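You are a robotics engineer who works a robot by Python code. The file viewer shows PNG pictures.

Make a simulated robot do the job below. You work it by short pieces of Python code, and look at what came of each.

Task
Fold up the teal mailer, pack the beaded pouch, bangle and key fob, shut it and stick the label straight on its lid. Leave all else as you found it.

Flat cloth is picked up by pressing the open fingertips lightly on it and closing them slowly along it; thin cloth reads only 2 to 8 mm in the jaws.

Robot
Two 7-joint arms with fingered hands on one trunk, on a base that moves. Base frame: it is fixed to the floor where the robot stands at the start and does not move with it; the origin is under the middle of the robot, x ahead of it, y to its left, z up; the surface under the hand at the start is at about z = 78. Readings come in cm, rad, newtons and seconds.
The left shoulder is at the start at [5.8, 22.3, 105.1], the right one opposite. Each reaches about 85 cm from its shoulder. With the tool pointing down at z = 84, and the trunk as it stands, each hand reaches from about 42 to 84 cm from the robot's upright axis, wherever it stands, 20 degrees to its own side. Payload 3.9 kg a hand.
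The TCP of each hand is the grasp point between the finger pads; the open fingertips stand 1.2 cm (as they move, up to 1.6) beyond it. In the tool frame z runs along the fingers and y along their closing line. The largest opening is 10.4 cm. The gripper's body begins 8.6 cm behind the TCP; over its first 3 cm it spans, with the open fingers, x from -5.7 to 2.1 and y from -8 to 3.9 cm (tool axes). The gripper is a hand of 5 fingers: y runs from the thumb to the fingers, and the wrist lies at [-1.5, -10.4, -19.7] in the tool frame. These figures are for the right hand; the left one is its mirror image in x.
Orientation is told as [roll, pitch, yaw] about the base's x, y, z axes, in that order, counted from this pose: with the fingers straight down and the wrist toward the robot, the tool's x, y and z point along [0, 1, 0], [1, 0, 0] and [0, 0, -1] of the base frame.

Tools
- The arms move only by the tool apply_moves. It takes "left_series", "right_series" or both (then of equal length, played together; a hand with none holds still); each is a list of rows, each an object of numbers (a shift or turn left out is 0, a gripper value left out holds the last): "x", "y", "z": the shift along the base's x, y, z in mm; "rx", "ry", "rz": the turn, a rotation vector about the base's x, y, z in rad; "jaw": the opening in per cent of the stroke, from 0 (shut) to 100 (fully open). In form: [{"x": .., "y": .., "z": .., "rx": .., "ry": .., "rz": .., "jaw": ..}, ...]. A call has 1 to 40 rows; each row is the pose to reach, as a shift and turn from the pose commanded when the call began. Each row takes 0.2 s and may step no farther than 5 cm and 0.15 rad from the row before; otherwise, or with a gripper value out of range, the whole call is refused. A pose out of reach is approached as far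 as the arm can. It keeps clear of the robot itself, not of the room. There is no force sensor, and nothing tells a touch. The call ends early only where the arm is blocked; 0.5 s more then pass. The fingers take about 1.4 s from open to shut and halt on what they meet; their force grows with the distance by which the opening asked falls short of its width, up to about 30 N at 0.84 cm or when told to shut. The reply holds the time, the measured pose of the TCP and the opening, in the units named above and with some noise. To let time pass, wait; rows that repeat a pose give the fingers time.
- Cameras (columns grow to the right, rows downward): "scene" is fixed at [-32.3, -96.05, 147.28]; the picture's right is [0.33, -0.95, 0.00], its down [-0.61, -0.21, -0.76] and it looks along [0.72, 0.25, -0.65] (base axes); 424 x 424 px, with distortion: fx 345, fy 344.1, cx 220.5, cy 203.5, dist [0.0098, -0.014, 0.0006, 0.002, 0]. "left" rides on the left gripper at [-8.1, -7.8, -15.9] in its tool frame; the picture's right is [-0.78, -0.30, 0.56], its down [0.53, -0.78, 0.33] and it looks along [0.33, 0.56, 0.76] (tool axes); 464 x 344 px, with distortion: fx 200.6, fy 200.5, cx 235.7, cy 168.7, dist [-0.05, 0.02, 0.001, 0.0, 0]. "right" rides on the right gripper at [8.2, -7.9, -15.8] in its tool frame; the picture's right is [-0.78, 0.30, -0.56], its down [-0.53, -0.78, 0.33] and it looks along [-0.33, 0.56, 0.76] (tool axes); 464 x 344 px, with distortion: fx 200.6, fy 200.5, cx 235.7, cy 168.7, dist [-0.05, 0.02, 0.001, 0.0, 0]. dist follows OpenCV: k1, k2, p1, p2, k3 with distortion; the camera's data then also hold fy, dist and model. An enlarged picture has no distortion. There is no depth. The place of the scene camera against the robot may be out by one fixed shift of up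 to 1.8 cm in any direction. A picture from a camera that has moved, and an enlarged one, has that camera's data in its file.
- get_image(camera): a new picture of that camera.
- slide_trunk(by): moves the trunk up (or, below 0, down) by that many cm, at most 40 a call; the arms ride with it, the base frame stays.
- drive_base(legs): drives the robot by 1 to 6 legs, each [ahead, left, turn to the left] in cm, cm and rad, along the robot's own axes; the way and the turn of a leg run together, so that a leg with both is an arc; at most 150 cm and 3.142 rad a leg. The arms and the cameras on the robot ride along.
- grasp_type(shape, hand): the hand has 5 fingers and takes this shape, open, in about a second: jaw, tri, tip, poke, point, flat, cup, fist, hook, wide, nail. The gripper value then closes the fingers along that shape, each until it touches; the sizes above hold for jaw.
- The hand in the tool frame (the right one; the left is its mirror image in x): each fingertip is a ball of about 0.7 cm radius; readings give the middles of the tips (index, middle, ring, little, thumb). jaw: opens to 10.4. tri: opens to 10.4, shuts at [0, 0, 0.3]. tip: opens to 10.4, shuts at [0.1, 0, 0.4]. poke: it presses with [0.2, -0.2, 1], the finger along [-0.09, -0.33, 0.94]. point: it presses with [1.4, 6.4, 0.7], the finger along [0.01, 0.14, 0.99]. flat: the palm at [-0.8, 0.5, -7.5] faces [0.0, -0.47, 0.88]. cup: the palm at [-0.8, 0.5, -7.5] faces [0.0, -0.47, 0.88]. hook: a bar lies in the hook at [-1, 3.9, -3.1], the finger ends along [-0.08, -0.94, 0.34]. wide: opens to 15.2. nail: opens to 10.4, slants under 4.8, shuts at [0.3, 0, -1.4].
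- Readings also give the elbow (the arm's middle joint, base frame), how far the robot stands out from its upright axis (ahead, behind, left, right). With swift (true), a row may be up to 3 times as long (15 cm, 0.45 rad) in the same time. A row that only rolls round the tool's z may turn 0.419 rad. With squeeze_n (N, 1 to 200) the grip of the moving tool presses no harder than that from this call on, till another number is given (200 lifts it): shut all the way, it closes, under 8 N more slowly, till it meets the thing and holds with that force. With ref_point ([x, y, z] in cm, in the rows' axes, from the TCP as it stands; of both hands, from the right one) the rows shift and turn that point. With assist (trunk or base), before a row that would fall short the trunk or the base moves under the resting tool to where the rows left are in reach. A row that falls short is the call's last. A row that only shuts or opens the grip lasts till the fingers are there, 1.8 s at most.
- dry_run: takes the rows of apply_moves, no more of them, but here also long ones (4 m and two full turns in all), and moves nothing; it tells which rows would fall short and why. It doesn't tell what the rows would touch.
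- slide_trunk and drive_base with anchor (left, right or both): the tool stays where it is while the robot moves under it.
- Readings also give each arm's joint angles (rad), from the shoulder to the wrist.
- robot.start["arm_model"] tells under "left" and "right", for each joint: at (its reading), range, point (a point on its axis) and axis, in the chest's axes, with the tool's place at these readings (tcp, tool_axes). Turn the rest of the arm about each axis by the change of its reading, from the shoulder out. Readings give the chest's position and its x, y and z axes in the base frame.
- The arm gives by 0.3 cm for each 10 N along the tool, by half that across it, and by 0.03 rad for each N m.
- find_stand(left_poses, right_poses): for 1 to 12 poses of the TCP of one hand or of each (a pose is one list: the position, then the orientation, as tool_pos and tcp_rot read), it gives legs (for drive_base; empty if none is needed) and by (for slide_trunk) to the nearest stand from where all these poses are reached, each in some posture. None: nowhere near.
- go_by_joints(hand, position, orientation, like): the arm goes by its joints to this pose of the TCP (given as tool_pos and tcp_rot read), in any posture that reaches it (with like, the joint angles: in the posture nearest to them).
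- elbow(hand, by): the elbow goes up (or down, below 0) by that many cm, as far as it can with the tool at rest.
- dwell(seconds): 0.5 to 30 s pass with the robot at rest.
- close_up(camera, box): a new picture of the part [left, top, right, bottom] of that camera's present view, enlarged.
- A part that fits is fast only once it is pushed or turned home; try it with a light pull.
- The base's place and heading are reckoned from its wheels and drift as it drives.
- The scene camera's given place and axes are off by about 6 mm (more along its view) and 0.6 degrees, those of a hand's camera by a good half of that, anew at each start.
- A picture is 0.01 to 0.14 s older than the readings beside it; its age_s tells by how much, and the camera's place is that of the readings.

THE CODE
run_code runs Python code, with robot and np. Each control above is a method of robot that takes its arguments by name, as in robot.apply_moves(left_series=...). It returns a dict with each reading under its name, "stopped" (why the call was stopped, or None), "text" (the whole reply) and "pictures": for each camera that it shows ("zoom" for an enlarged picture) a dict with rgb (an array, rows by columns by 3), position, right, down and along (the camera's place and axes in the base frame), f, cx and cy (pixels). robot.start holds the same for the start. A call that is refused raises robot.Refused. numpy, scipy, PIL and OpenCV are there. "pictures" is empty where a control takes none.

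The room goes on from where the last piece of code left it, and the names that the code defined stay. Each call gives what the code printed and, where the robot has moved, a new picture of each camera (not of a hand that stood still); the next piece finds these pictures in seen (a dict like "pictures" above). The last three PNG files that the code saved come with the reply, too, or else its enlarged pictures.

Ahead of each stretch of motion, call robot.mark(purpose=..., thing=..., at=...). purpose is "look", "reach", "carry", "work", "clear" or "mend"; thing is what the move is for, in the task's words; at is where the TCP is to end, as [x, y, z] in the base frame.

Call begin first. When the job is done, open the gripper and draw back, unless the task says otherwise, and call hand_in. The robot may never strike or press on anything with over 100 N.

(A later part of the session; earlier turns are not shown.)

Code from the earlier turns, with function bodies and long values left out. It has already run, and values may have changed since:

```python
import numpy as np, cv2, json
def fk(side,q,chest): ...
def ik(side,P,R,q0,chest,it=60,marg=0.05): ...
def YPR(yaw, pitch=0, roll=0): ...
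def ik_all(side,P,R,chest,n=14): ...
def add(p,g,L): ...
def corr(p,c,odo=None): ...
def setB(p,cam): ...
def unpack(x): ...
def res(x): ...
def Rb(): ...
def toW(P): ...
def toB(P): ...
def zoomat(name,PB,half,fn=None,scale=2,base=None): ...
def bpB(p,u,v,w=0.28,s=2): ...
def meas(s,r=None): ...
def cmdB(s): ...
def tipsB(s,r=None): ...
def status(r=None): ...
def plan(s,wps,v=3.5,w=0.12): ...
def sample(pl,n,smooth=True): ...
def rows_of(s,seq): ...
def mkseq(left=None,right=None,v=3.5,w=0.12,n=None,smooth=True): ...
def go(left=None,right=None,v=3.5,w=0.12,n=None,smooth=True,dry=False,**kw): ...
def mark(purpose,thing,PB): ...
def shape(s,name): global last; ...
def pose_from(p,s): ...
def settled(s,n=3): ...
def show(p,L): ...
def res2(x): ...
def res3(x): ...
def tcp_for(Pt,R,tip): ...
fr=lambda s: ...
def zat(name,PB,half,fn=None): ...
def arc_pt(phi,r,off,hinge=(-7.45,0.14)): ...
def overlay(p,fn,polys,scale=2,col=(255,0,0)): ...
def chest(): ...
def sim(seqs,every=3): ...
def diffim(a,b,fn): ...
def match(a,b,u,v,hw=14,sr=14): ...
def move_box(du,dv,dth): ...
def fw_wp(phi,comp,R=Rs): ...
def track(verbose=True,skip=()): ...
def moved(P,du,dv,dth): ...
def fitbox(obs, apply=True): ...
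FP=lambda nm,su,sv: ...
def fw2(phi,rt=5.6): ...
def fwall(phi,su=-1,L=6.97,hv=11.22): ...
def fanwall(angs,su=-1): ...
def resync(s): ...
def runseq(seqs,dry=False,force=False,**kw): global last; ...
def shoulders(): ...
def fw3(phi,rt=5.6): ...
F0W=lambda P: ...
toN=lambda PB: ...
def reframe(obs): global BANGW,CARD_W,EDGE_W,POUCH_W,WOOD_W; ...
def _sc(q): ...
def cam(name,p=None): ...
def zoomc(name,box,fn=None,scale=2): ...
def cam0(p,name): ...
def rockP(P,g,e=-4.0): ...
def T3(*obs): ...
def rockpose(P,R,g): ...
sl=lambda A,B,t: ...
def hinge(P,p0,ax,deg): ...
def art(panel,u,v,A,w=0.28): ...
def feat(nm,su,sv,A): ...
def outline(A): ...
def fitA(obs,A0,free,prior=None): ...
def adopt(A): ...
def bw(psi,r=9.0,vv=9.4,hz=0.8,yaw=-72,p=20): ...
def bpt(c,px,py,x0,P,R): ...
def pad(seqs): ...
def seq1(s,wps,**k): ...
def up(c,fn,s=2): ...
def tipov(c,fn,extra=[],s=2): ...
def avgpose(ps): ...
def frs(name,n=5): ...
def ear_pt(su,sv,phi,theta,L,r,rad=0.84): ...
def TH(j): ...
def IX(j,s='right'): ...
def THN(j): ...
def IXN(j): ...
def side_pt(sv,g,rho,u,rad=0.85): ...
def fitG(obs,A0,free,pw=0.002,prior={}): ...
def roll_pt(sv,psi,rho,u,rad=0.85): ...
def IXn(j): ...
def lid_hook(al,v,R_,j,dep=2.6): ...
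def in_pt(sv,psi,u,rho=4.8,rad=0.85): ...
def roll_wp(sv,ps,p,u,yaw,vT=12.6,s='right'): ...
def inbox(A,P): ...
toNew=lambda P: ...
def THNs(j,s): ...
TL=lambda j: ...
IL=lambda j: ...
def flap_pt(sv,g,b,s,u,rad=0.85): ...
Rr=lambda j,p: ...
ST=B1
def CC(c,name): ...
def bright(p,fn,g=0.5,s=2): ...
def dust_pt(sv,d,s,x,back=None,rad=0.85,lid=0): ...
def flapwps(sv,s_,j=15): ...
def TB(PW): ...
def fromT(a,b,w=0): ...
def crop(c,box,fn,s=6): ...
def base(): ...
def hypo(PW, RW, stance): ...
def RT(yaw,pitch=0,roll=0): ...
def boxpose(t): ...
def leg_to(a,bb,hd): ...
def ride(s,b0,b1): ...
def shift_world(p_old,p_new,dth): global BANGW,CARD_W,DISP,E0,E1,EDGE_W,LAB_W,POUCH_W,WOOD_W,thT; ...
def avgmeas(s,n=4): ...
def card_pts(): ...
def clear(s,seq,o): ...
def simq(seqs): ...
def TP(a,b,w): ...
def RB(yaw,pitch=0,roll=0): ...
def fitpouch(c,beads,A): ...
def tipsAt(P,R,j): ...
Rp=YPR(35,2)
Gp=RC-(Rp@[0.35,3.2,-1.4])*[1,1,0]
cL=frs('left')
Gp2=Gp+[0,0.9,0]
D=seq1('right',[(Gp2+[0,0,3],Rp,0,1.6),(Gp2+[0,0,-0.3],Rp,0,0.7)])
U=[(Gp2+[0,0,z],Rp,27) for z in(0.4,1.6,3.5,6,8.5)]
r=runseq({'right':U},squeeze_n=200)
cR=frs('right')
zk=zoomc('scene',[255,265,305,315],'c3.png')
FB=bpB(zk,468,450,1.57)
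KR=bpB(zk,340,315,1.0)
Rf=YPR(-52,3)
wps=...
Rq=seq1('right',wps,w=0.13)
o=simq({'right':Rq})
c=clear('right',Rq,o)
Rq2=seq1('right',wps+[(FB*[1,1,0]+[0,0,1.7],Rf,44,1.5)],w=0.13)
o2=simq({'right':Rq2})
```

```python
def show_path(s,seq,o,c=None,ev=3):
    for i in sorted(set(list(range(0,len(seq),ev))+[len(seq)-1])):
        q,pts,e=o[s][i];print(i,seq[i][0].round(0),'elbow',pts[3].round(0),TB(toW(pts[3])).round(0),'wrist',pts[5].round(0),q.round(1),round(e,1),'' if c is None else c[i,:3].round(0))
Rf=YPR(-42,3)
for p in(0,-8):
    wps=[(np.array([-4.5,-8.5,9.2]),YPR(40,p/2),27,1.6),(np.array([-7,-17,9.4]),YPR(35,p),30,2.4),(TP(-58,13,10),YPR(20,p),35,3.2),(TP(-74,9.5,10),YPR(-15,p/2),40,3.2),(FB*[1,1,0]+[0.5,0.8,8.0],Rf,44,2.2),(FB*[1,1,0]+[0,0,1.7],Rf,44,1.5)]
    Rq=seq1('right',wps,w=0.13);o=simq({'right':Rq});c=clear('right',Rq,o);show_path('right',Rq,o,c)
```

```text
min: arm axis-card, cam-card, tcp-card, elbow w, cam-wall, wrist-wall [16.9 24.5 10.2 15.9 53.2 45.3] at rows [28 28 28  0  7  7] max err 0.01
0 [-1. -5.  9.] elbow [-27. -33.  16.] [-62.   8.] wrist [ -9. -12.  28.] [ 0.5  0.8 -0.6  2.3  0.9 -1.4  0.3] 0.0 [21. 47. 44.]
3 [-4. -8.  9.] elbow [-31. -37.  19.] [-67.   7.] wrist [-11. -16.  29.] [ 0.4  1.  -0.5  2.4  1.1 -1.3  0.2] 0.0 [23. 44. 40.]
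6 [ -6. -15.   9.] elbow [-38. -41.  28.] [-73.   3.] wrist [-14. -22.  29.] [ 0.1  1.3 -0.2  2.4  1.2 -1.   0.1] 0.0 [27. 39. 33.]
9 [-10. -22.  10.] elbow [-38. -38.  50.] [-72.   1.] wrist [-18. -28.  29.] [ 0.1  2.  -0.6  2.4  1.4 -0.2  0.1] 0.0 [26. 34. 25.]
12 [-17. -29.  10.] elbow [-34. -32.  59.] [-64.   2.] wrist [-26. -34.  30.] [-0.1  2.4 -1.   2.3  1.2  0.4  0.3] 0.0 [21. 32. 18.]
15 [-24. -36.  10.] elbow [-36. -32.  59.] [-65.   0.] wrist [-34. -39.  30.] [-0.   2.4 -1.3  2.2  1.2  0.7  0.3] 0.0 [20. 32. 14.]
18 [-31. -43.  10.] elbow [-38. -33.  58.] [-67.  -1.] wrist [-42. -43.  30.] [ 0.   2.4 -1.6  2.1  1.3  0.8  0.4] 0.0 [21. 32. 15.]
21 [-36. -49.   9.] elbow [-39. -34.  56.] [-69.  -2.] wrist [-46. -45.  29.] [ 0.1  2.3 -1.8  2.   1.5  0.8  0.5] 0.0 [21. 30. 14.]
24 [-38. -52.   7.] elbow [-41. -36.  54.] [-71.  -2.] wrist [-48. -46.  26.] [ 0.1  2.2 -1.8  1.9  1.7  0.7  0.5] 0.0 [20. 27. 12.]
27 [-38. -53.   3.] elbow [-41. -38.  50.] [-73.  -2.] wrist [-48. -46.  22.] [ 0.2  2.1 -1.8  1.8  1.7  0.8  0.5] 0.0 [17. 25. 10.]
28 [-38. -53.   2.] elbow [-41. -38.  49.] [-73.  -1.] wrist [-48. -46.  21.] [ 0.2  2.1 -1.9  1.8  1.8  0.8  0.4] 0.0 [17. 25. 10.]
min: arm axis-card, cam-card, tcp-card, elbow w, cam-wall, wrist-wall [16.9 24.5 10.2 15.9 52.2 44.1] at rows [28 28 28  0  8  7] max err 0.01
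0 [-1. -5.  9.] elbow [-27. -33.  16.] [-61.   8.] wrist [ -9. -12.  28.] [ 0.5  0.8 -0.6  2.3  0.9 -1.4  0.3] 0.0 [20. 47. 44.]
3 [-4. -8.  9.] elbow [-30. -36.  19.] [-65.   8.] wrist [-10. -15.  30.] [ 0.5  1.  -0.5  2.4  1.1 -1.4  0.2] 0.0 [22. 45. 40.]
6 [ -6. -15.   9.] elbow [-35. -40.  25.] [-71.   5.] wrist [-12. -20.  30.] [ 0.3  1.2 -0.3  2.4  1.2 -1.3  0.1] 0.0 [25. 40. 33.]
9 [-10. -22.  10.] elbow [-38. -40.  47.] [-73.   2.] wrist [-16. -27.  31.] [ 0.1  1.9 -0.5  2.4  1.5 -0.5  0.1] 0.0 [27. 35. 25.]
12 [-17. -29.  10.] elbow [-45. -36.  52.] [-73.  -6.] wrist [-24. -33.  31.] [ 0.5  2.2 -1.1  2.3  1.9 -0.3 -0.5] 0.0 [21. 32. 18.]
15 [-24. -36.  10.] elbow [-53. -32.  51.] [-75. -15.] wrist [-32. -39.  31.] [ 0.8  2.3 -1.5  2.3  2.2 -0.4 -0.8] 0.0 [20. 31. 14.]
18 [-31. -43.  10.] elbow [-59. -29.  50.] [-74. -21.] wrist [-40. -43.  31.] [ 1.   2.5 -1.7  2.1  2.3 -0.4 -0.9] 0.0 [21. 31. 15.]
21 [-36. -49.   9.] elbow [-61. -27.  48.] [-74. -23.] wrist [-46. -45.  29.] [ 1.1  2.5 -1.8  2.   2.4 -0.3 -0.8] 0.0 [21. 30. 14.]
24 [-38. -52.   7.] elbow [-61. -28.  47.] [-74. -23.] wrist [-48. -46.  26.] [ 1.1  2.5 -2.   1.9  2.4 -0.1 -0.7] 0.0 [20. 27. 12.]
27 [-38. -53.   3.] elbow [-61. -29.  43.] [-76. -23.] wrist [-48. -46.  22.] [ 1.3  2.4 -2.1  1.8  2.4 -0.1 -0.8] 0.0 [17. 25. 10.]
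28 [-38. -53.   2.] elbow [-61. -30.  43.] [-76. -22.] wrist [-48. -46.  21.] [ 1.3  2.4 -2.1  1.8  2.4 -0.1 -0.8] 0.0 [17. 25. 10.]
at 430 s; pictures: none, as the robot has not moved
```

```python
def sim0(s,seq,q):
    L=[];q=np.array(q,float)
    for P,R,j in seq:
        q,ep,er,pts=ik(s,toW(P),Rb()@R,q,chest(),it=25,marg=0.01);L.append((q.copy(),toB(pts),ep))
    return {s:L}
p=4
wps=[(np.array([-4.5,-8.5,9.2]),YPR(40,p),27,1.6),(np.array([-6.8,-17,9.4]),YPR(35,p),30,2.4),(TP(-58,14,10),YPR(5,p),35,3.2),(TP(-74,10.5,10),YPR(-25,p),40,3.2),(FB*[1,1,0]+[0.5,0.8,8.0],Rf,44,2.2),(FB*[1,1,0]+[0,0,1.7],Rf,44,1.5)]
Rq=seq1('right',wps,w=0.13)
for q0 in([0.36,0.59,-0.3,2.32,0.85,-1.55,0.02],[0.45,0.68,-0.44,2.32,0.85,-1.47,0.15]):
    o=sim0('right',Rq,q0);c=clear('right',Rq,o);show_path('right',Rq,o,c)
r=robot.dry_run(right_series=rows_of('right',Rq));print(r['text'][:600])
```

```text
min: arm axis-card, cam-card, tcp-card, elbow w, cam-wall, wrist-wall [16.9 24.5 10.2  9.7 53.4 45.6] at rows [28 28 28  0  7  7] max err 0.0
0 [-1. -5.  9.] elbow [-28. -27.  10.] [-57.   4.] wrist [ -9. -12.  28.] [ 0.4  0.6 -0.3  2.3  0.8 -1.6  0.1] 0.0 [23. 47. 44.]
3 [-4. -8.  9.] elbow [-33. -30.  11.] [-62.   1.] wrist [-12. -17.  28.] [ 0.2  0.7 -0.1  2.4  1.  -1.5 -0. ] 0.0 [24. 43. 40.]
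6 [ -6. -15.   9.] elbow [-39. -33.  14.] [-67.  -2.] wrist [-15. -23.  28.] [-0.   0.8  0.2  2.4  1.1 -1.4 -0.2] 0.0 [26. 38. 33.]
9 [-10. -22.  10.] elbow [-46. -31.  14.] [-70.  -9.] wrist [-20. -28.  29.] [-0.3  0.8  0.6  2.4  1.2 -1.4 -0.2] 0.0 [26. 34. 25.]
12 [-17. -29.  10.] elbow [-53. -26.  14.] [-69. -17.] wrist [-28. -33.  29.] [-0.6  0.6  1.   2.4  1.3 -1.5 -0.4] 0.0 [21. 32. 18.]
15 [-23. -37.  10.] elbow [-57. -22.  14.] [-68. -23.] wrist [-35. -37.  29.] [-0.7  0.4  1.3  2.3  1.4 -1.5 -0.4] 0.0 [20. 31. 13.]
18 [-30. -43.  10.] elbow [-58. -20.  14.] [-67. -25.] wrist [-42. -41.  29.] [-0.7  0.4  1.5  2.2  1.3 -1.5 -0.4] 0.0 [21. 31. 14.]
21 [-36. -49.   9.] elbow [-59. -20.  15.] [-67. -25.] wrist [-46. -44.  28.] [-0.7  0.4  1.5  2.   1.2 -1.4 -0.4] 0.0 [21. 29. 13.]
24 [-38. -52.   7.] elbow [-58. -20.  14.] [-67. -25.] wrist [-48. -46.  26.] [-0.7  0.4  1.5  1.9  1.1 -1.4 -0.4] 0.0 [20. 27. 12.]
27 [-38. -53.   3.] elbow [-57. -19.  13.] [-65. -25.] wrist [-48. -46.  22.] [-0.6  0.3  1.5  1.8  1.1 -1.3 -0.4] 0.0 [17. 25. 10.]
28 [-38. -53.   2.] elbow [-57. -19.  12.] [-65. -25.] wrist [-48. -46.  21.] [-0.6  0.3  1.4  1.8  1.1 -1.3 -0.5] 0.0 [17. 25. 10.]
min: arm axis-card, cam-card, tcp-card, elbow w, cam-wall, wrist-wall [16.9 24.5 10.2 12.4 53.4 45.6] at rows [28 28 28  0  7  7] max err 0.0
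0 [-1. -5.  9.] elbow [-28. -30.  12.] [-60.   6.] wrist [ -9. -12.  28.] [ 0.4  0.7 -0.4  2.3  0.8 -1.5  0.2] 0.0 [21. 47. 44.]
3 [-4. -8.  9.] elbow [-34. -34.  15.] [-66.   3.] wrist [-12. -17.  28.] [ 0.2  0.9 -0.2  2.4  1.  -1.3  0.1] 0.0 [24. 43. 40.]
6 [ -6. -15.   9.] elbow [-40. -37.  19.] [-71.  -1.] wrist [-15. -23.  28.] [-0.1  1.   0.1  2.4  1.2 -1.2 -0.1] 0.0 [27. 38. 33.]
9 [-10. -22.  10.] elbow [-48. -35.  19.] [-74.  -9.] wrist [-20. -28.  29.] [-0.5  0.9  0.6  2.4  1.3 -1.2 -0.2] 0.0 [26. 34. 25.]
12 [-17. -29.  10.] elbow [-55. -28.  18.] [-72. -18.] wrist [-28. -33.  29.] [-0.7  0.7  1.   2.4  1.4 -1.3 -0.3] 0.0 [21. 32. 18.]
15 [-23. -37.  10.] elbow [-59. -23.  17.] [-70. -24.] wrist [-35. -37.  29.] [-0.8  0.5  1.3  2.3  1.4 -1.3 -0.4] 0.0 [20. 31. 13.]
18 [-30. -43.  10.] elbow [-61. -20.  17.] [-68. -27.] wrist [-42. -41.  29.] [-0.8  0.4  1.4  2.2  1.4 -1.3 -0.4] 0.0 [21. 31. 14.]
21 [-36. -49.   9.] elbow [-61. -20.  18.] [-68. -28.] wrist [-46. -44.  28.] [-0.9  0.4  1.5  2.   1.3 -1.3 -0.3] 0.0 [21. 29. 13.]
24 [-38. -52.   7.] elbow [-61. -20.  17.] [-68. -27.] wrist [-48. -46.  26.] [-0.8  0.4  1.5  1.9  1.2 -1.2 -0.3] 0.0 [20. 27. 12.]
27 [-38. -53.   3.] elbow [-60. -19.  16.] [-67. -27.] wrist [-48. -46.  22.] [-0.8  0.3  1.4  1.8  1.2 -1.2 -0.4] 0.0 [17. 25. 10.]
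28 [-38. -53.   2.] elbow [-60. -19.  15.] [-67. -27.] wrist [-48. -46.  21.] [-0.8  0.3  1.4  1.8  1.2 -1.1 -0.4] 0.0 [17. 25. 10.]
every row is in reach
right fingertips at the last pose, as now bent (base frame): [[18.5, -94.6, 81.3], [15.7, -94.3, 84.4], [14.6, -95.6, 85.2], [13.9, -96.5, 85.9], [14.7, -92.6, 81.1]]
at 430 s; pictures: scene
```

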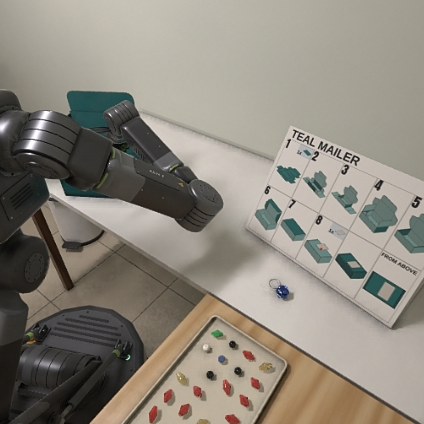

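```python
Rq=seq1('right',wps[:-1],w=0.13)
mark('reach','key fob',FB+[0,0,0.1])
r=robot.elbow(hand='right',by=-3.3);last=r
o=simq({'right':Rq});c=clear('right',Rq,o);show_path('right',Rq,o,c,6)
assert 10.5<c[:,3].min() and c[:,3].max()<24
r=runseq({'right':Rq});shape('right','jaw');status()
cR=frs('right');up(cR,'c1.png');z2=zoomc('right',[150,150,290,290],'c2.png');zk=zoomc('scene',[255,265,305,315],'c3.png')
```

```text
min: arm axis-card, cam-card, tcp-card, elbow w, cam-wall, wrist-wall [19.8 27.7 12.7 12.7 53.4 45.6] at rows [14 24 24  0  7  7] max err 0.0
0 [-1. -5.  9.] elbow [-28. -30.  13.] [-60.   6.] wrist [ -9. -12.  28.] [ 0.4  0.7 -0.4  2.3  0.8 -1.5  0.2] 0.0 [21. 47. 44.]
6 [ -6. -14.   9.] elbow [-40. -37.  20.] [-72.  -0.] wrist [-15. -23.  28.] [-0.1  1.1  0.1  2.4  1.2 -1.2 -0. ] 0.0 [27. 38. 33.]
12 [-16. -29.  10.] elbow [-55. -29.  18.] [-72. -18.] wrist [-27. -33.  29.] [-0.7  0.7  1.   2.4  1.4 -1.3 -0.3] 0.0 [21. 32. 18.]
18 [-30. -43.  10.] elbow [-61. -21.  18.] [-69. -27.] wrist [-41. -41.  29.] [-0.9  0.4  1.4  2.2  1.4 -1.3 -0.4] 0.0 [21. 31. 14.]
24 [-38. -52.   8.] elbow [-61. -20.  18.] [-68. -28.] wrist [-47. -46.  27.] [-0.9  0.4  1.5  1.9  1.2 -1.2 -0.3] 0.0 [20. 28. 13.]
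t 437.1 stopped None
left jaw tcpB [-4.17 21.13 13.58] meas-cmd [-0.17  0.13  0.08] rot [0.001, -0.007, 0.0] open 1.71 elbowB [-21.  65.  28.] q [ 0.7   1.28 -0.92  2.3   2.05 -0.56 -0.94]
   tips tool [[-0.58, 1.62, 0.43], [1.11, 1.54, 0.33], [2.81, 1.68, 0.15], [4.25, 1.96, -1.22], [0.04, -1.66, 0.21]] 
   tipsB [[-4.61, 19.47, 14.02], [-2.94, 19.74, 14.08], [-1.24, 19.86, 14.31], [0.15, 20.42, 15.65], [-4.24, 22.47, 12.57]]
right jaw tcpB [-37.99 -52.01   7.86] meas-cmd [-0.04  0.08 -0.14] rot [0.002, -0.002, 0.002] open 9.2 elbowB [-61. -20.  17.] q [-0.82  0.37  1.5   1.94  1.21 -1.28 -0.28]
   tips tool [[0.46, 5.51, 0.31], [-1.03, 5.23, 0.42], [-2.79, 5.27, 0.22], [-4.27, 4.63, -1.39], [0.2, -5.73, 0.2]] 
   tipsB [[-33.58, -55.35, 7.85], [-34.77, -56.28, 7.72], [-35.93, -57.61, 7.92], [-37.46, -58.23, 9.48], [-42.11, -48.05, 7.36]]
right pos sd [0. 0. 0.] ang sd [0. 0. 0.]
at 442 s; pictures: scene, right, c1.png, c2.png, c3.png
```

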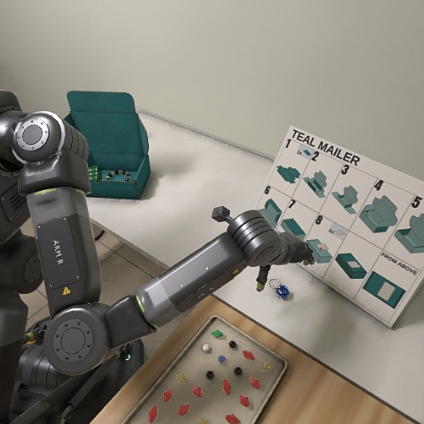

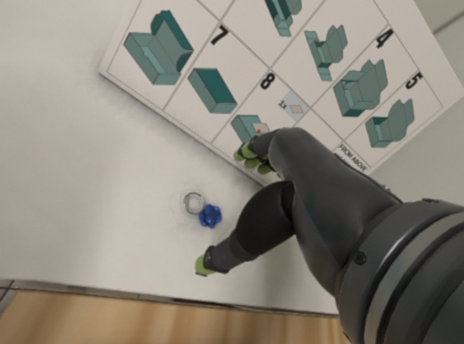

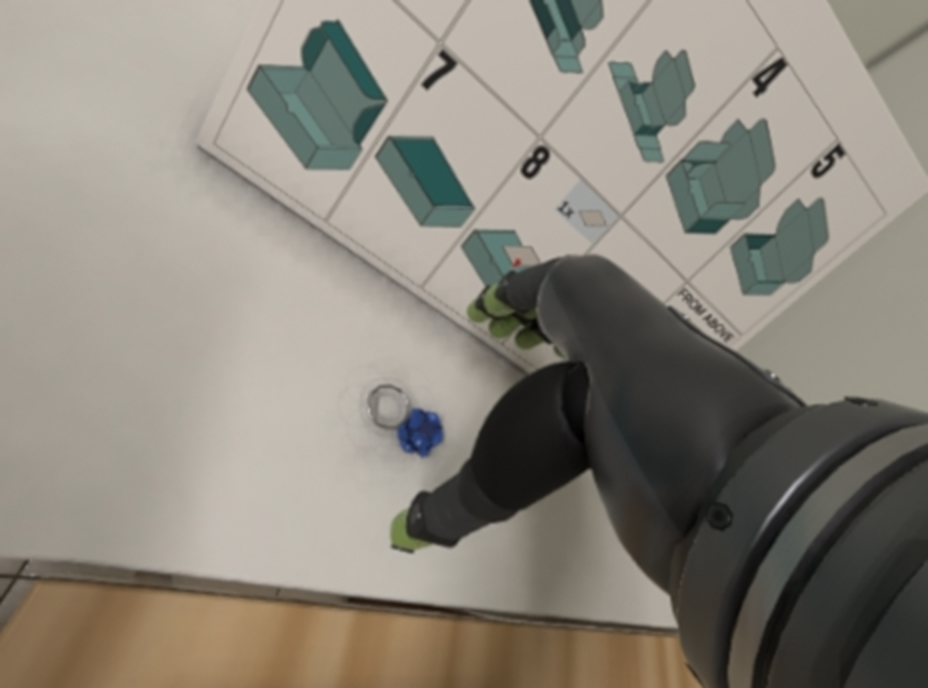

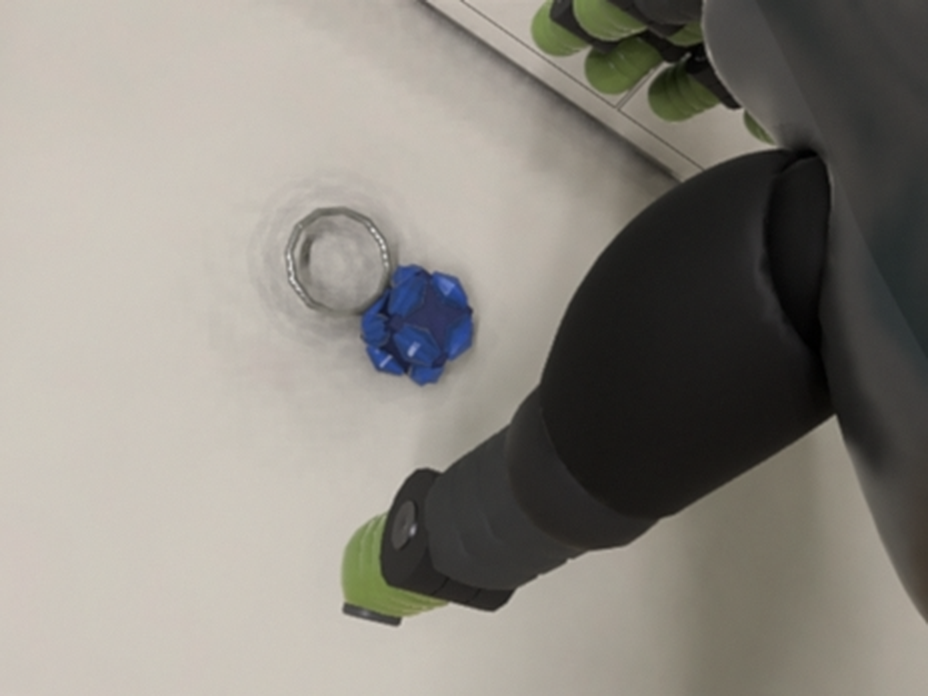

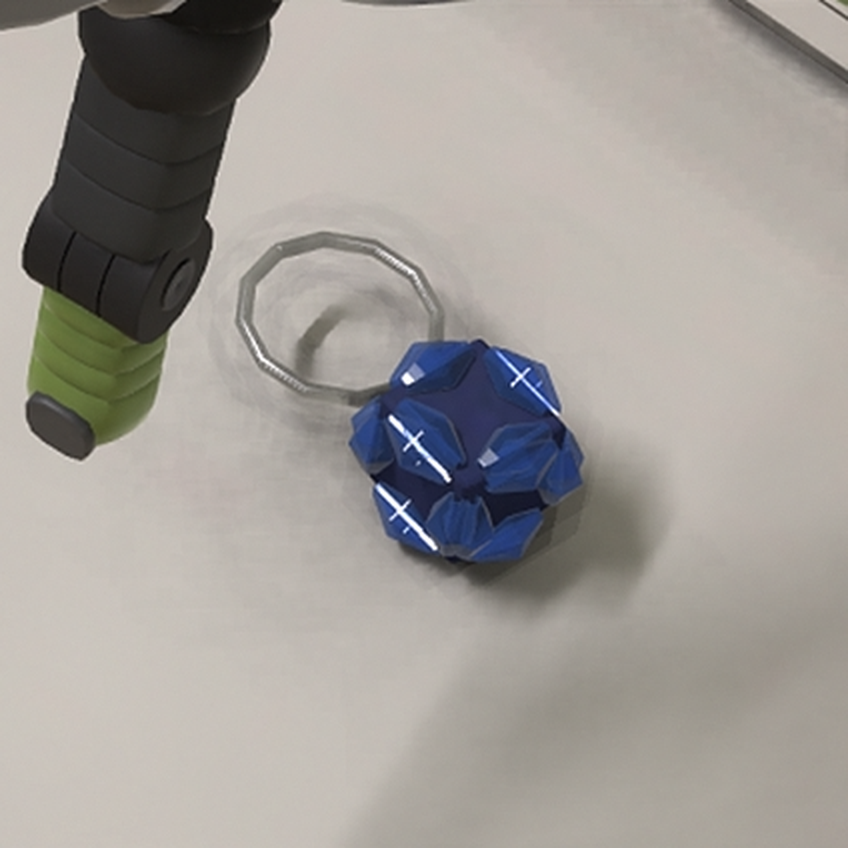

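```python
F1=bpB(z2,418,324,1.5);K1=bpB(z2,338,261,0.85);print(F1,FB,np.degrees(np.arctan2(*(K1-F1)[[1,0]])),np.linalg.norm((K1-F1)[:2]),T3((z2,418,324),(zk,468,450)))
Fc=F1*[1,1,0];Rf=YPR(-50,2)
G=Fc-(Rf@[-0.2,0,0.35])*[1,1,0]+[0,0,1.65]
Rq=seq1('right',[(G+[0,0,3],Rf,58,1.6),(G,Rf,54,0.9)]);Rq=[(P,R,min(j,max(54,100-16*(i+1)))) for i,(P,R,j) in enumerate(Rq)]
o=simq({'right':Rq});c=clear('right',Rq,o)
mark('reach','key fob',G)
r=runseq({'right':list(Rq)+[(G,Rf,0),(G,Rf,0),(G,Rf,0)]},squeeze_n=8);print(r['right_opening'],r['right_fingertips'],tipsB('right')[:,2])
z2=zoomc('right',[170,130,290,260],'c1.png')
mark('carry','key fob',[1,-2.3,2.8])
r=runseq({'right':[(G+[0,0,z],Rf,0) for z in(0.4,1.2,2.4,4)]});print(r['right_opening'],r['right_fingertips'])
z2=zoomc('right',[170,130,290,260],'c2.png');zk=zoomc('scene',[245,245,315,315],'c3.png')
```

```text
[-38.36 -53.38   1.5 ] [-38.45 -52.88   1.57] 31.736513936290894 2.5056256230612957 (array([-38.46, -53.01,   1.79]), [0.19, 0.19])
min: arm axis-card, cam-card, tcp-card, elbow w, cam-wall, wrist-wall [16.3 22.9  9.8 14.4 55.5 61.1] at rows [7 7 7 7 3 7] max err 0.0
2.21 [[0.59, 1.66, 0.41], [-1.12, 1.48, 0.38], [-2.84, 1.13, -0.05], [-4.27, 1.32, -1.27], [-0.01, -2.03, 0.3]] [1.24 1.26 1.68 2.91 1.21]
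2.17 [[0.59, 1.66, 0.41], [-1.12, 1.48, 0.38], [-2.84, 1.13, -0.05], [-4.27, 1.32, -1.27], [-0.01, -2.03, 0.3]]
at 448 s; pictures: scene, right, c1.png, c2.png, c3.png
```

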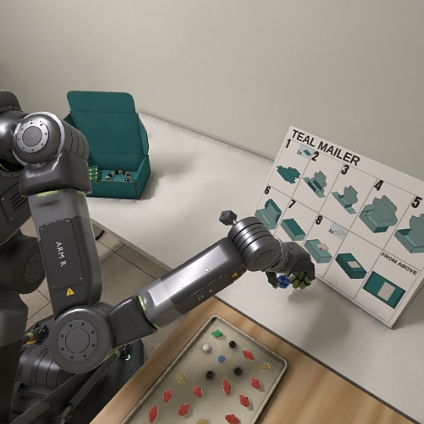

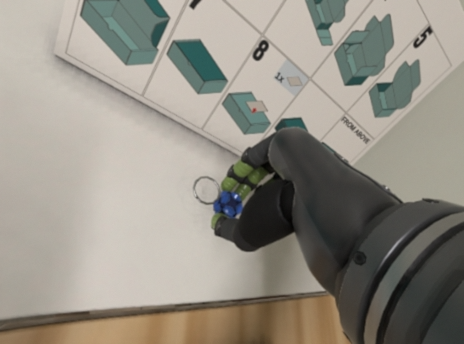

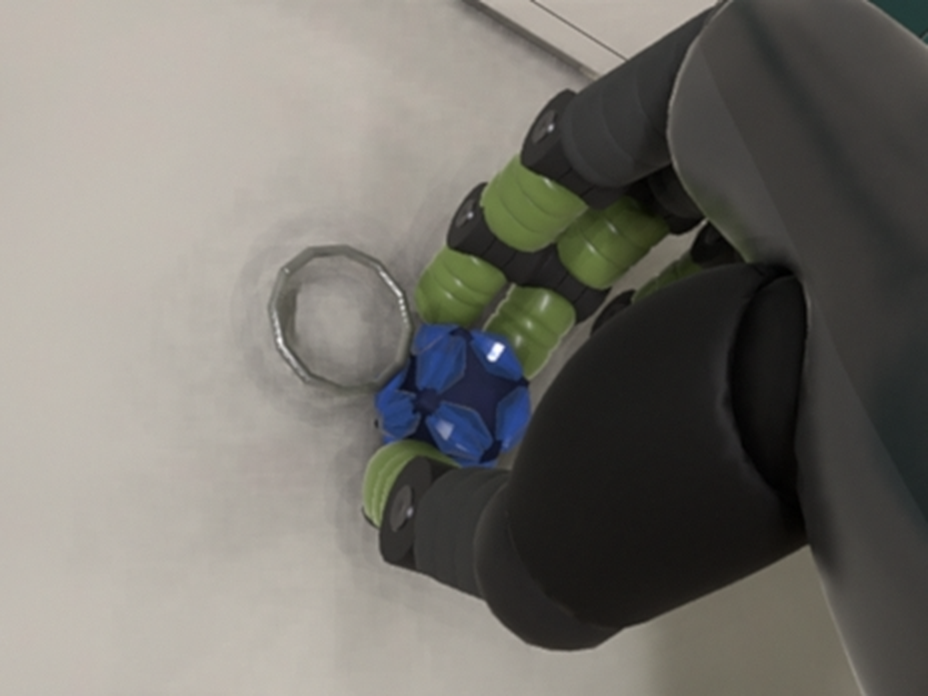

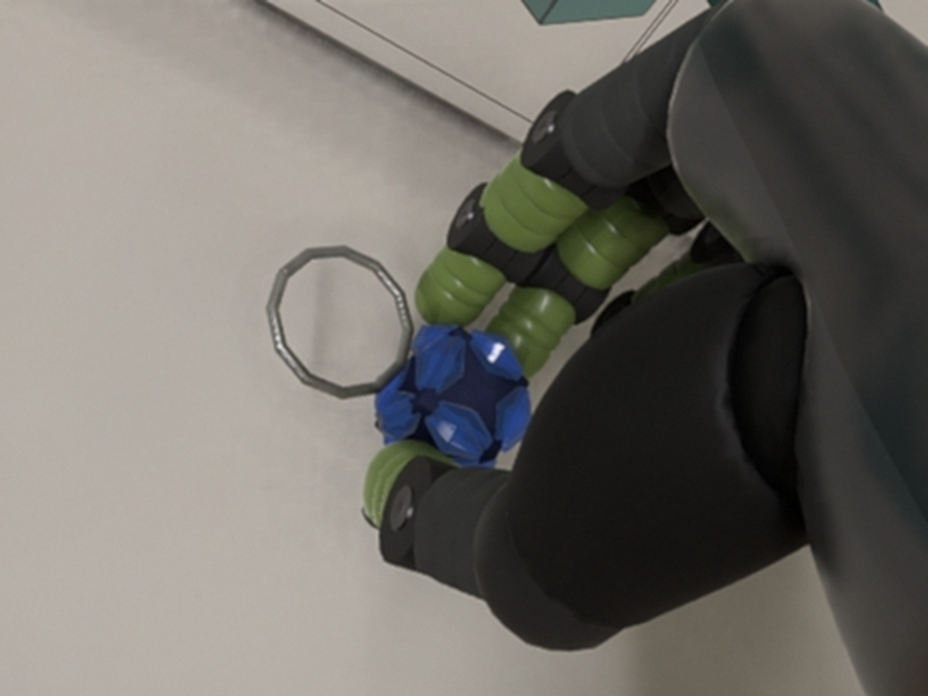

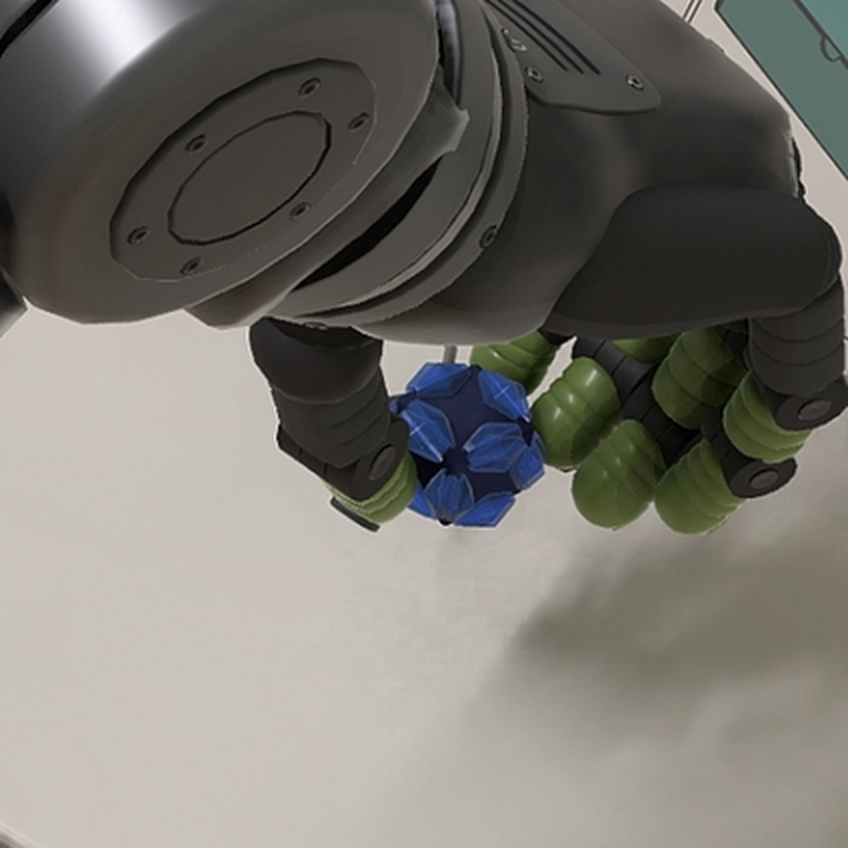

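```python
p=4
wps=[(G+[2,3,8],YPR(-42,3),0,2.0),(TP(-74,10.5,10.8),YPR(-25,p),0,2.8),(TP(-58,14,11),YPR(5,p),0,2.8),(np.array([-7,-17,11]),YPR(35,p),0,2.4),(np.array([-4.5,-8.5,10.9]),YPR(36,p),0,1.8),(np.array([-0.3,-2.8,10.2]),YPR(18,2),0,1.4)]
Rq=seq1('right',wps,w=0.13);o=simq({'right':Rq});c=clear('right',Rq,o);show_path('right',Rq,o,c,4)
assert 10<c[:,3].min() and c[:,3].max()<26 and max(e for _,_,e in o['right'])<0.2
r=runseq({'right':Rq});status()
cR=frs('right');overlay(cR,'c1.png',outline(ST));zs=zoomc('scene',[50,80,190,220],'zs.png')
```

```text
min: arm axis-card, cam-card, tcp-card, elbow w, cam-wall, wrist-wall [18.9 25.6 11.7 13.3 53.6 46. ] at rows [ 0  0  0 30 19 19] max err 0.0
0 [-38. -53.   7.] elbow [-60. -20.  16.] [-68. -27.] wrist [-47. -45.  26.] [-0.8  0.4  1.5  1.9  1.1 -1.3 -0.2] 0.0 [19. 26. 12.]
4 [-33. -47.  11.] elbow [-61. -20.  17.] [-68. -27.] wrist [-44. -42.  30.] [-0.8  0.4  1.5  2.1  1.3 -1.4 -0.3] 0.0 [21. 30. 14.]
8 [-25. -38.  11.] elbow [-60. -23.  17.] [-69. -25.] wrist [-37. -38.  30.] [-0.8  0.5  1.3  2.3  1.4 -1.4 -0.4] 0.0 [21. 32. 14.]
12 [-18. -31.  11.] elbow [-56. -28.  17.] [-72. -19.] wrist [-29. -34.  30.] [-0.7  0.6  1.1  2.4  1.4 -1.4 -0.3] 0.0 [21. 32. 17.]
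16 [-11. -23.  11.] elbow [-49. -34.  19.] [-74. -10.] wrist [-21. -29.  30.] [-0.5  0.9  0.7  2.4  1.3 -1.3 -0.2] 0.0 [25. 34. 24.]
20 [ -7. -16.  11.] elbow [-41. -39.  24.] [-74.  -1.] wrist [-15. -24.  30.] [-0.2  1.2  0.2  2.4  1.3 -1.1 -0. ] 0.0 [27. 38. 32.]
24 [-5. -9. 11.] elbow [-34. -37.  20.] [-68.   5.] wrist [-13. -17.  30.] [ 0.3  1.  -0.3  2.4  1.1 -1.2  0.2] 0.0 [24. 43. 39.]
28 [-2. -4. 10.] elbow [-27. -31.  14.] [-60.   8.] wrist [-12. -10.  30.] [ 0.5  0.7 -0.6  2.4  0.7 -1.5  0.5] 0.0 [21. 50. 44.]
30 [-0. -3. 10.] elbow [-24. -29.  13.] [-57.   8.] wrist [-10.  -8.  30.] [ 0.6  0.7 -0.6  2.4  0.6 -1.6  0.6] 0.0 [21. 53. 46.]
t 455.4 stopped None
left jaw tcpB [-4.   21.28 13.64] meas-cmd [-0.    0.28  0.14] rot [0.001, -0.007, 0.0] open 1.71 elbowB [-21.  65.  28.] q [ 0.7   1.28 -0.92  2.3   2.05 -0.55 -0.93]
   tips tool [[-0.58, 1.62, 0.43], [1.11, 1.54, 0.33], [2.81, 1.68, 0.15], [4.25, 1.96, -1.22], [0.04, -1.66, 0.21]] 
   tipsB [[-4.44, 19.62, 14.08], [-2.77, 19.88, 14.14], [-1.07, 20.0, 14.37], [0.31, 20.56, 15.71], [-4.07, 22.61, 12.63]]
right jaw tcpB [-0.26 -2.59 10.28] meas-cmd [0.04 0.21 0.08] rot [0.0, -0.0, -0.001] open 2.1 elbowB [-24. -29.  13.] q [ 0.58  0.64 -0.63  2.4   0.59 -1.66  0.61]
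   tips tool [[0.59, 1.66, 0.41], [-1.12, 1.48, 0.38], [-2.84, 1.13, -0.05], [-4.27, 1.32, -1.27], [0.03, -1.94, 0.3]] 
   tipsB [[1.15, -1.52, 9.93], [1.5, -3.2, 9.96], [1.68, -4.95, 10.37], [2.26, -6.26, 11.6], [-2.11, -3.16, 9.92]]
right pos sd [0. 0. 0.] ang sd [0. 0. 0.]
at 455 s; pictures: scene, right, c1.png, zs.png
```

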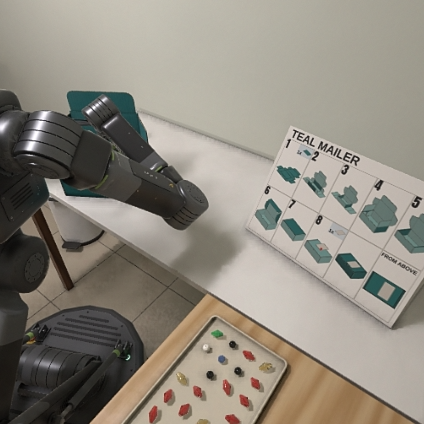

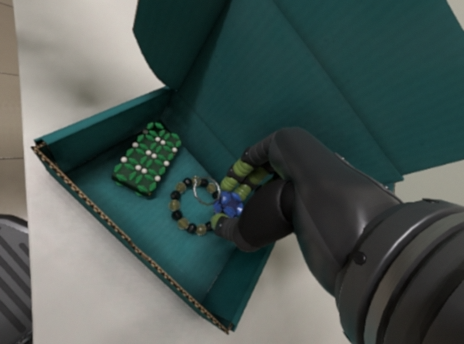

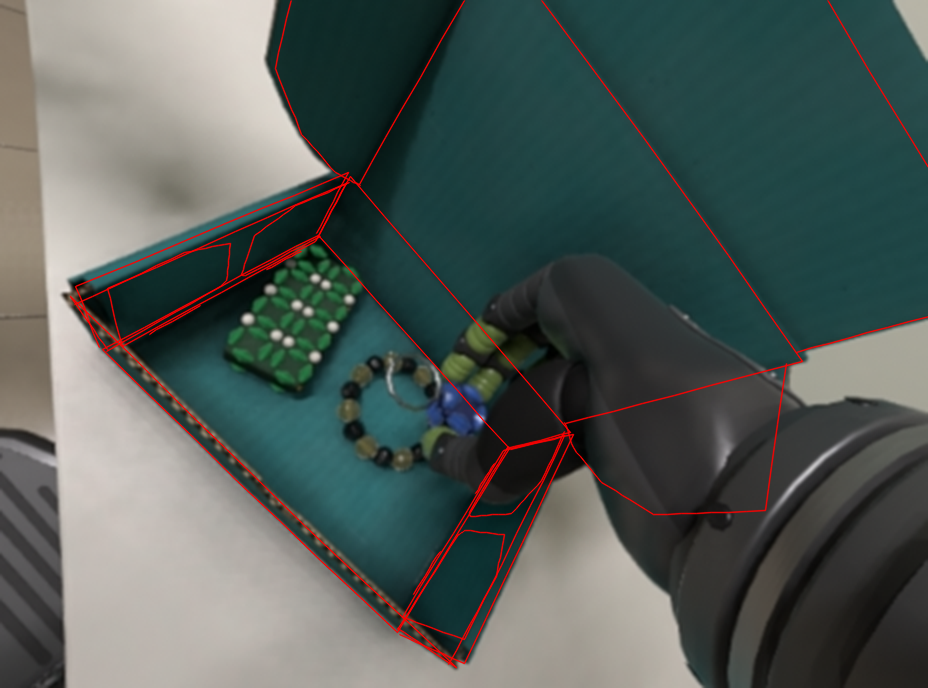

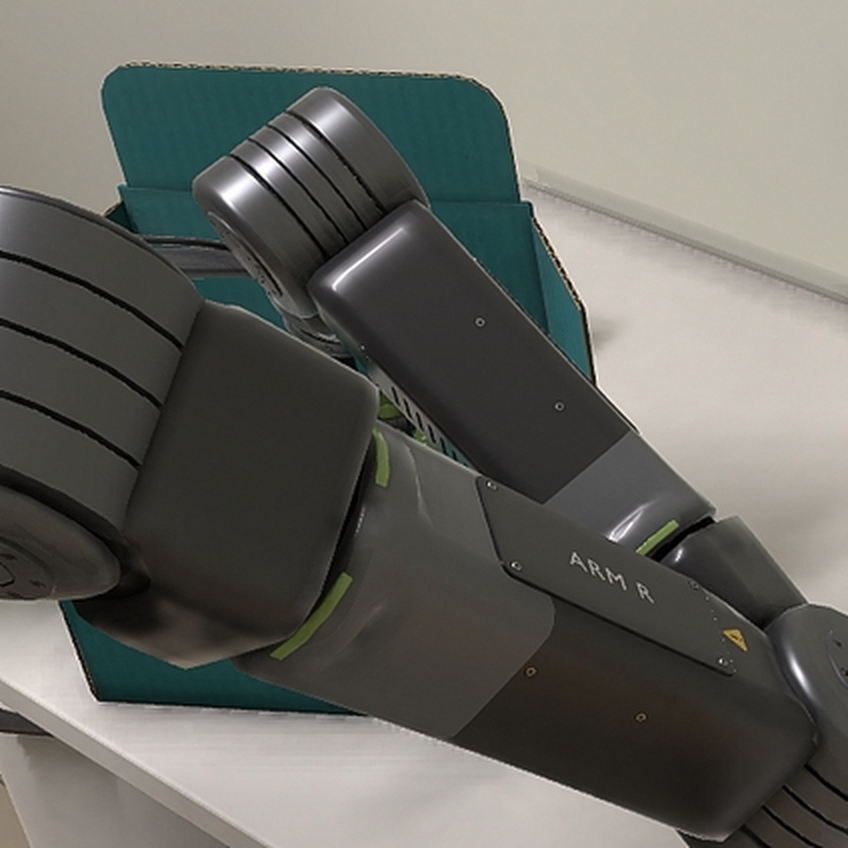

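```python
Bc=bpB(cR,396,411,1.0);print(Bc)
Rp=YPR(14,2);Gp=Bc*[1,1,0]+[-0.35,-0.8,2.6]+[0.05,-0.15,0]
D=seq1('right',[(Gp+[0,0,2.5],Rp,0,1.6),(Gp,Rp,0,0.7)]);o=simq({'right':D});print(Gp,o['right'][-1][1][3])
assert o['right'][-1][1][3][2]>9
mark('carry','key fob',Gp)
r=runseq({'right':list(D)+[(Gp,Rp,36),(Gp,Rp,36)]});print(r['right_opening'],tipsB('right'))
U=[(Gp+[-0.1*z,0,z],Rp,36) for z in(0.7,2,4,6.5,8.5)]
mark('clear','key fob',U[-1][0])
r=runseq({'right':U},squeeze_n=200);status()
cR=frs('right');overlay(cR,'c1.png',outline(ST));z2=zoomc('right',[90,100,270,270]);bright(z2,'c2.png',0.7)
```

```text
[ 1.96 -2.13  1.  ]
[ 1.66 -3.08  2.6 ] [-27.5  -28.44  11.07]
3.9 [[ 4.04 -1.93  2.38]
 [ 4.51 -3.48  2.46]
 [ 4.86 -5.1   2.8 ]
 [ 5.47 -6.55  3.99]
 [-0.86 -3.69  2.17]]
t 459.9 stopped None
left jaw tcpB [-3.99 21.3  13.64] meas-cmd [0.01 0.3  0.14] rot [0.001, -0.007, 0.0] open 1.71 elbowB [-21.  65.  28.] q [ 0.7   1.28 -0.92  2.3   2.05 -0.55 -0.93]
   tips tool [[-0.58, 1.62, 0.43], [1.11, 1.54, 0.33], [2.81, 1.68, 0.15], [4.25, 1.96, -1.22], [0.04, -1.66, 0.21]] 
   tipsB [[-4.42, 19.63, 14.08], [-2.75, 19.9, 14.14], [-1.06, 20.02, 14.37], [0.33, 20.58, 15.71], [-4.06, 22.63, 12.63]]
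right jaw tcpB [ 0.89 -2.89 10.89] meas-cmd [ 0.08  0.19 -0.21] rot [-0.005, -0.003, 0.002] open 3.83 elbowB [-22. -28.  13.] q [ 0.61  0.6  -0.62  2.38  0.56 -1.71  0.64]
   tips tool [[0.51, 2.54, 0.36], [-1.09, 2.63, 0.41], [-2.77, 2.59, -0.04], [-4.33, 2.87, -1.21], [0.06, -2.69, 0.28]] 
   tipsB [[3.24, -1.77, 10.63], [3.72, -3.3, 10.59], [4.07, -4.94, 11.05], [4.68, -6.39, 12.24], [-1.72, -3.49, 10.51]]
right pos sd [0. 0. 0.] ang sd [0. 0. 0.]
at 460 s; pictures: scene, right, c1.png, c2.png
```

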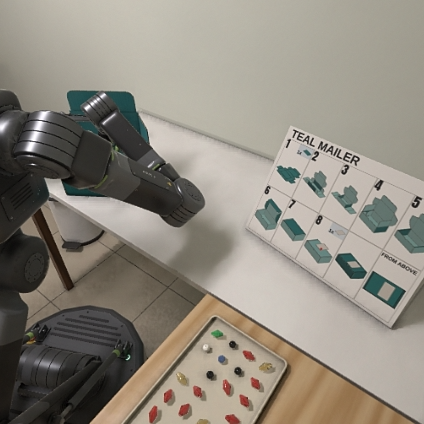

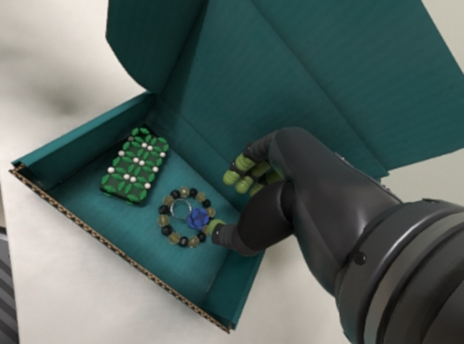

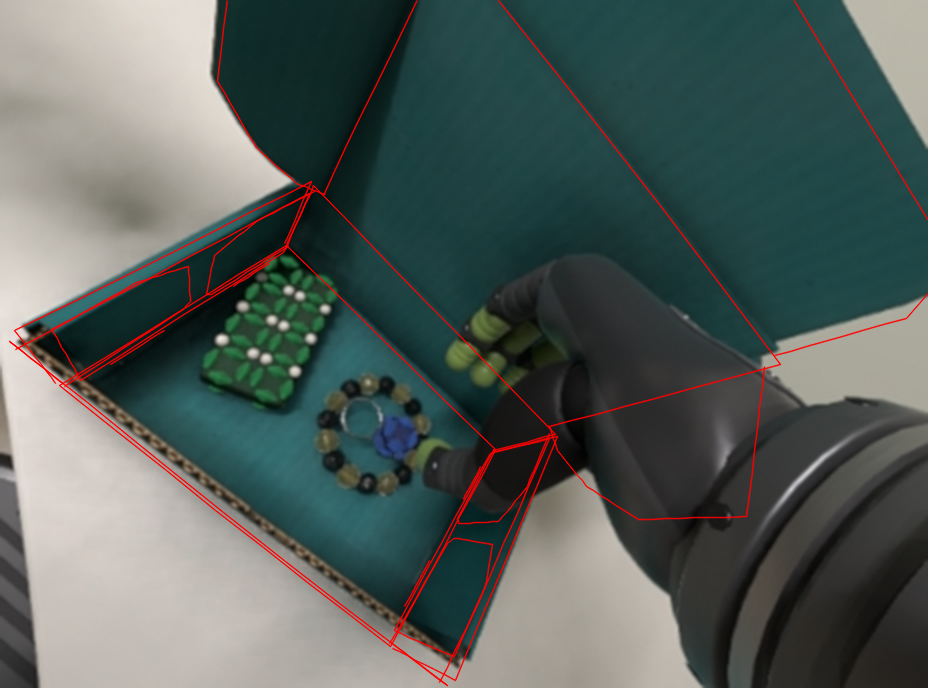

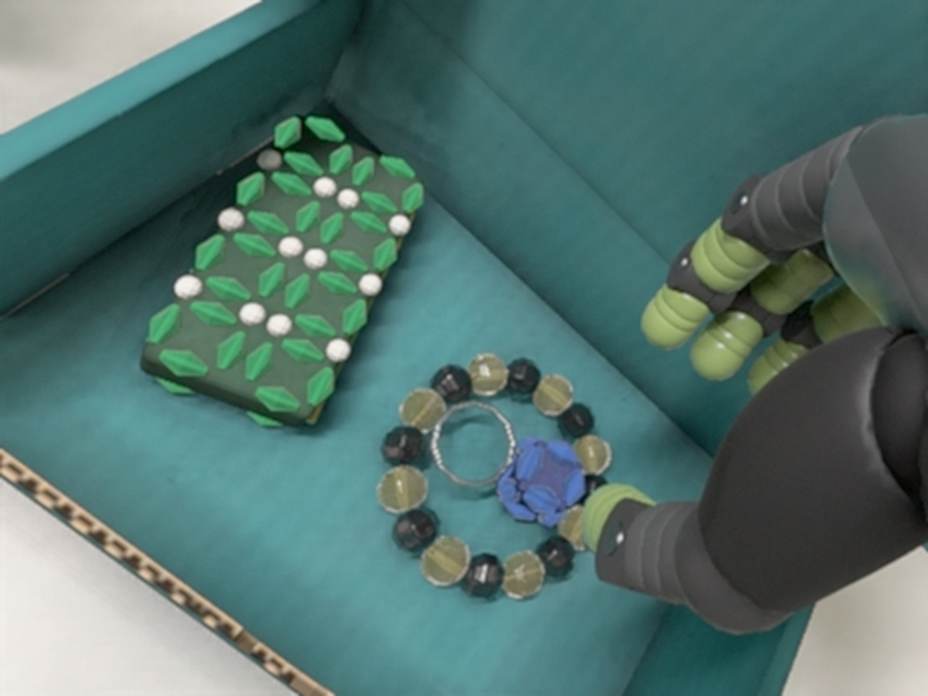

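```python
obsR=[(cR,'front',-14.41,11.22,.14,24,343),(cR,'front',-14.41,-11.22,.14,456,662),(cR,'dust',20.72,16.55,.14,212,74),(cR,'lid',28.78,-10.43,.14,777,349),(cR,'back',14.5,10.45,.28,325,192),(cR,'base',7.28,10.7,.28,290,245)]
Ar=fitG(obsR,ST,['x','y','yaw','back'],prior={'back':0.03})
cs0=cam('scene',fr('scene'));cR0=cR
mark('reach','tuck flap of the teal mailer',[5,-1,16])
r=robot.drive_base(legs=[[-10.0,0.0,0.0]],anchor='both');last=r;print(r['stopped'],base());status()
cR=frs('right');cL=frs('left');overlay(cR,'c1.png',outline(Ar));overlay(cL,'c2.png',outline(Ar));zs=zoomc('scene',[50,80,190,220]);overlay(zs,'zs.png',outline(Ar))
```

```text
{'x': 0.75, 'y': 0.1, 'yaw': 1.78, 'back': 90.33} res [0.11 0.14 0.12 0.09 0.22 0.1 ]
None [ -7.89 -30.53   0.13]
t 462.8 stopped None
left jaw tcpB [-4.2  21.2  13.64] meas-cmd [-0.2   0.2   0.14] rot [0.002, -0.005, -0.001] open 1.71 elbowB [-25.  62.  24.] q [ 0.86  1.04 -0.93  1.95  2.07 -0.76 -0.96]
   tips tool [[-0.58, 1.62, 0.43], [1.11, 1.54, 0.33], [2.81, 1.68, 0.15], [4.25, 1.96, -1.22], [0.04, -1.66, 0.21]] 
   tipsB [[-4.64, 19.54, 14.08], [-2.97, 19.81, 14.13], [-1.28, 19.92, 14.37], [0.11, 20.49, 15.7], [-4.27, 22.54, 12.63]]
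right jaw tcpB [ 0.87 -2.93 10.71] meas-cmd [ 0.06  0.15 -0.39] rot [-0.005, -0.003, 0.001] open 3.83 elbowB [-28. -25.  14.] q [ 0.76  0.51 -0.62  2.02  0.6  -1.57  0.48]
   tips tool [[0.51, 2.54, 0.36], [-1.09, 2.63, 0.41], [-2.77, 2.59, -0.04], [-4.33, 2.87, -1.21], [0.06, -2.69, 0.28]] 
   tipsB [[3.22, -1.82, 10.45], [3.7, -3.35, 10.41], [4.05, -4.99, 10.87], [4.66, -6.44, 12.06], [-1.74, -3.53, 10.33]]
right pos sd [0. 0. 0.] ang sd [0. 0. 0.]
left pos sd [0. 0. 0.] ang sd [0. 0. 0.]
at 463 s; pictures: scene, c1.png, c2.png, zs.png
```

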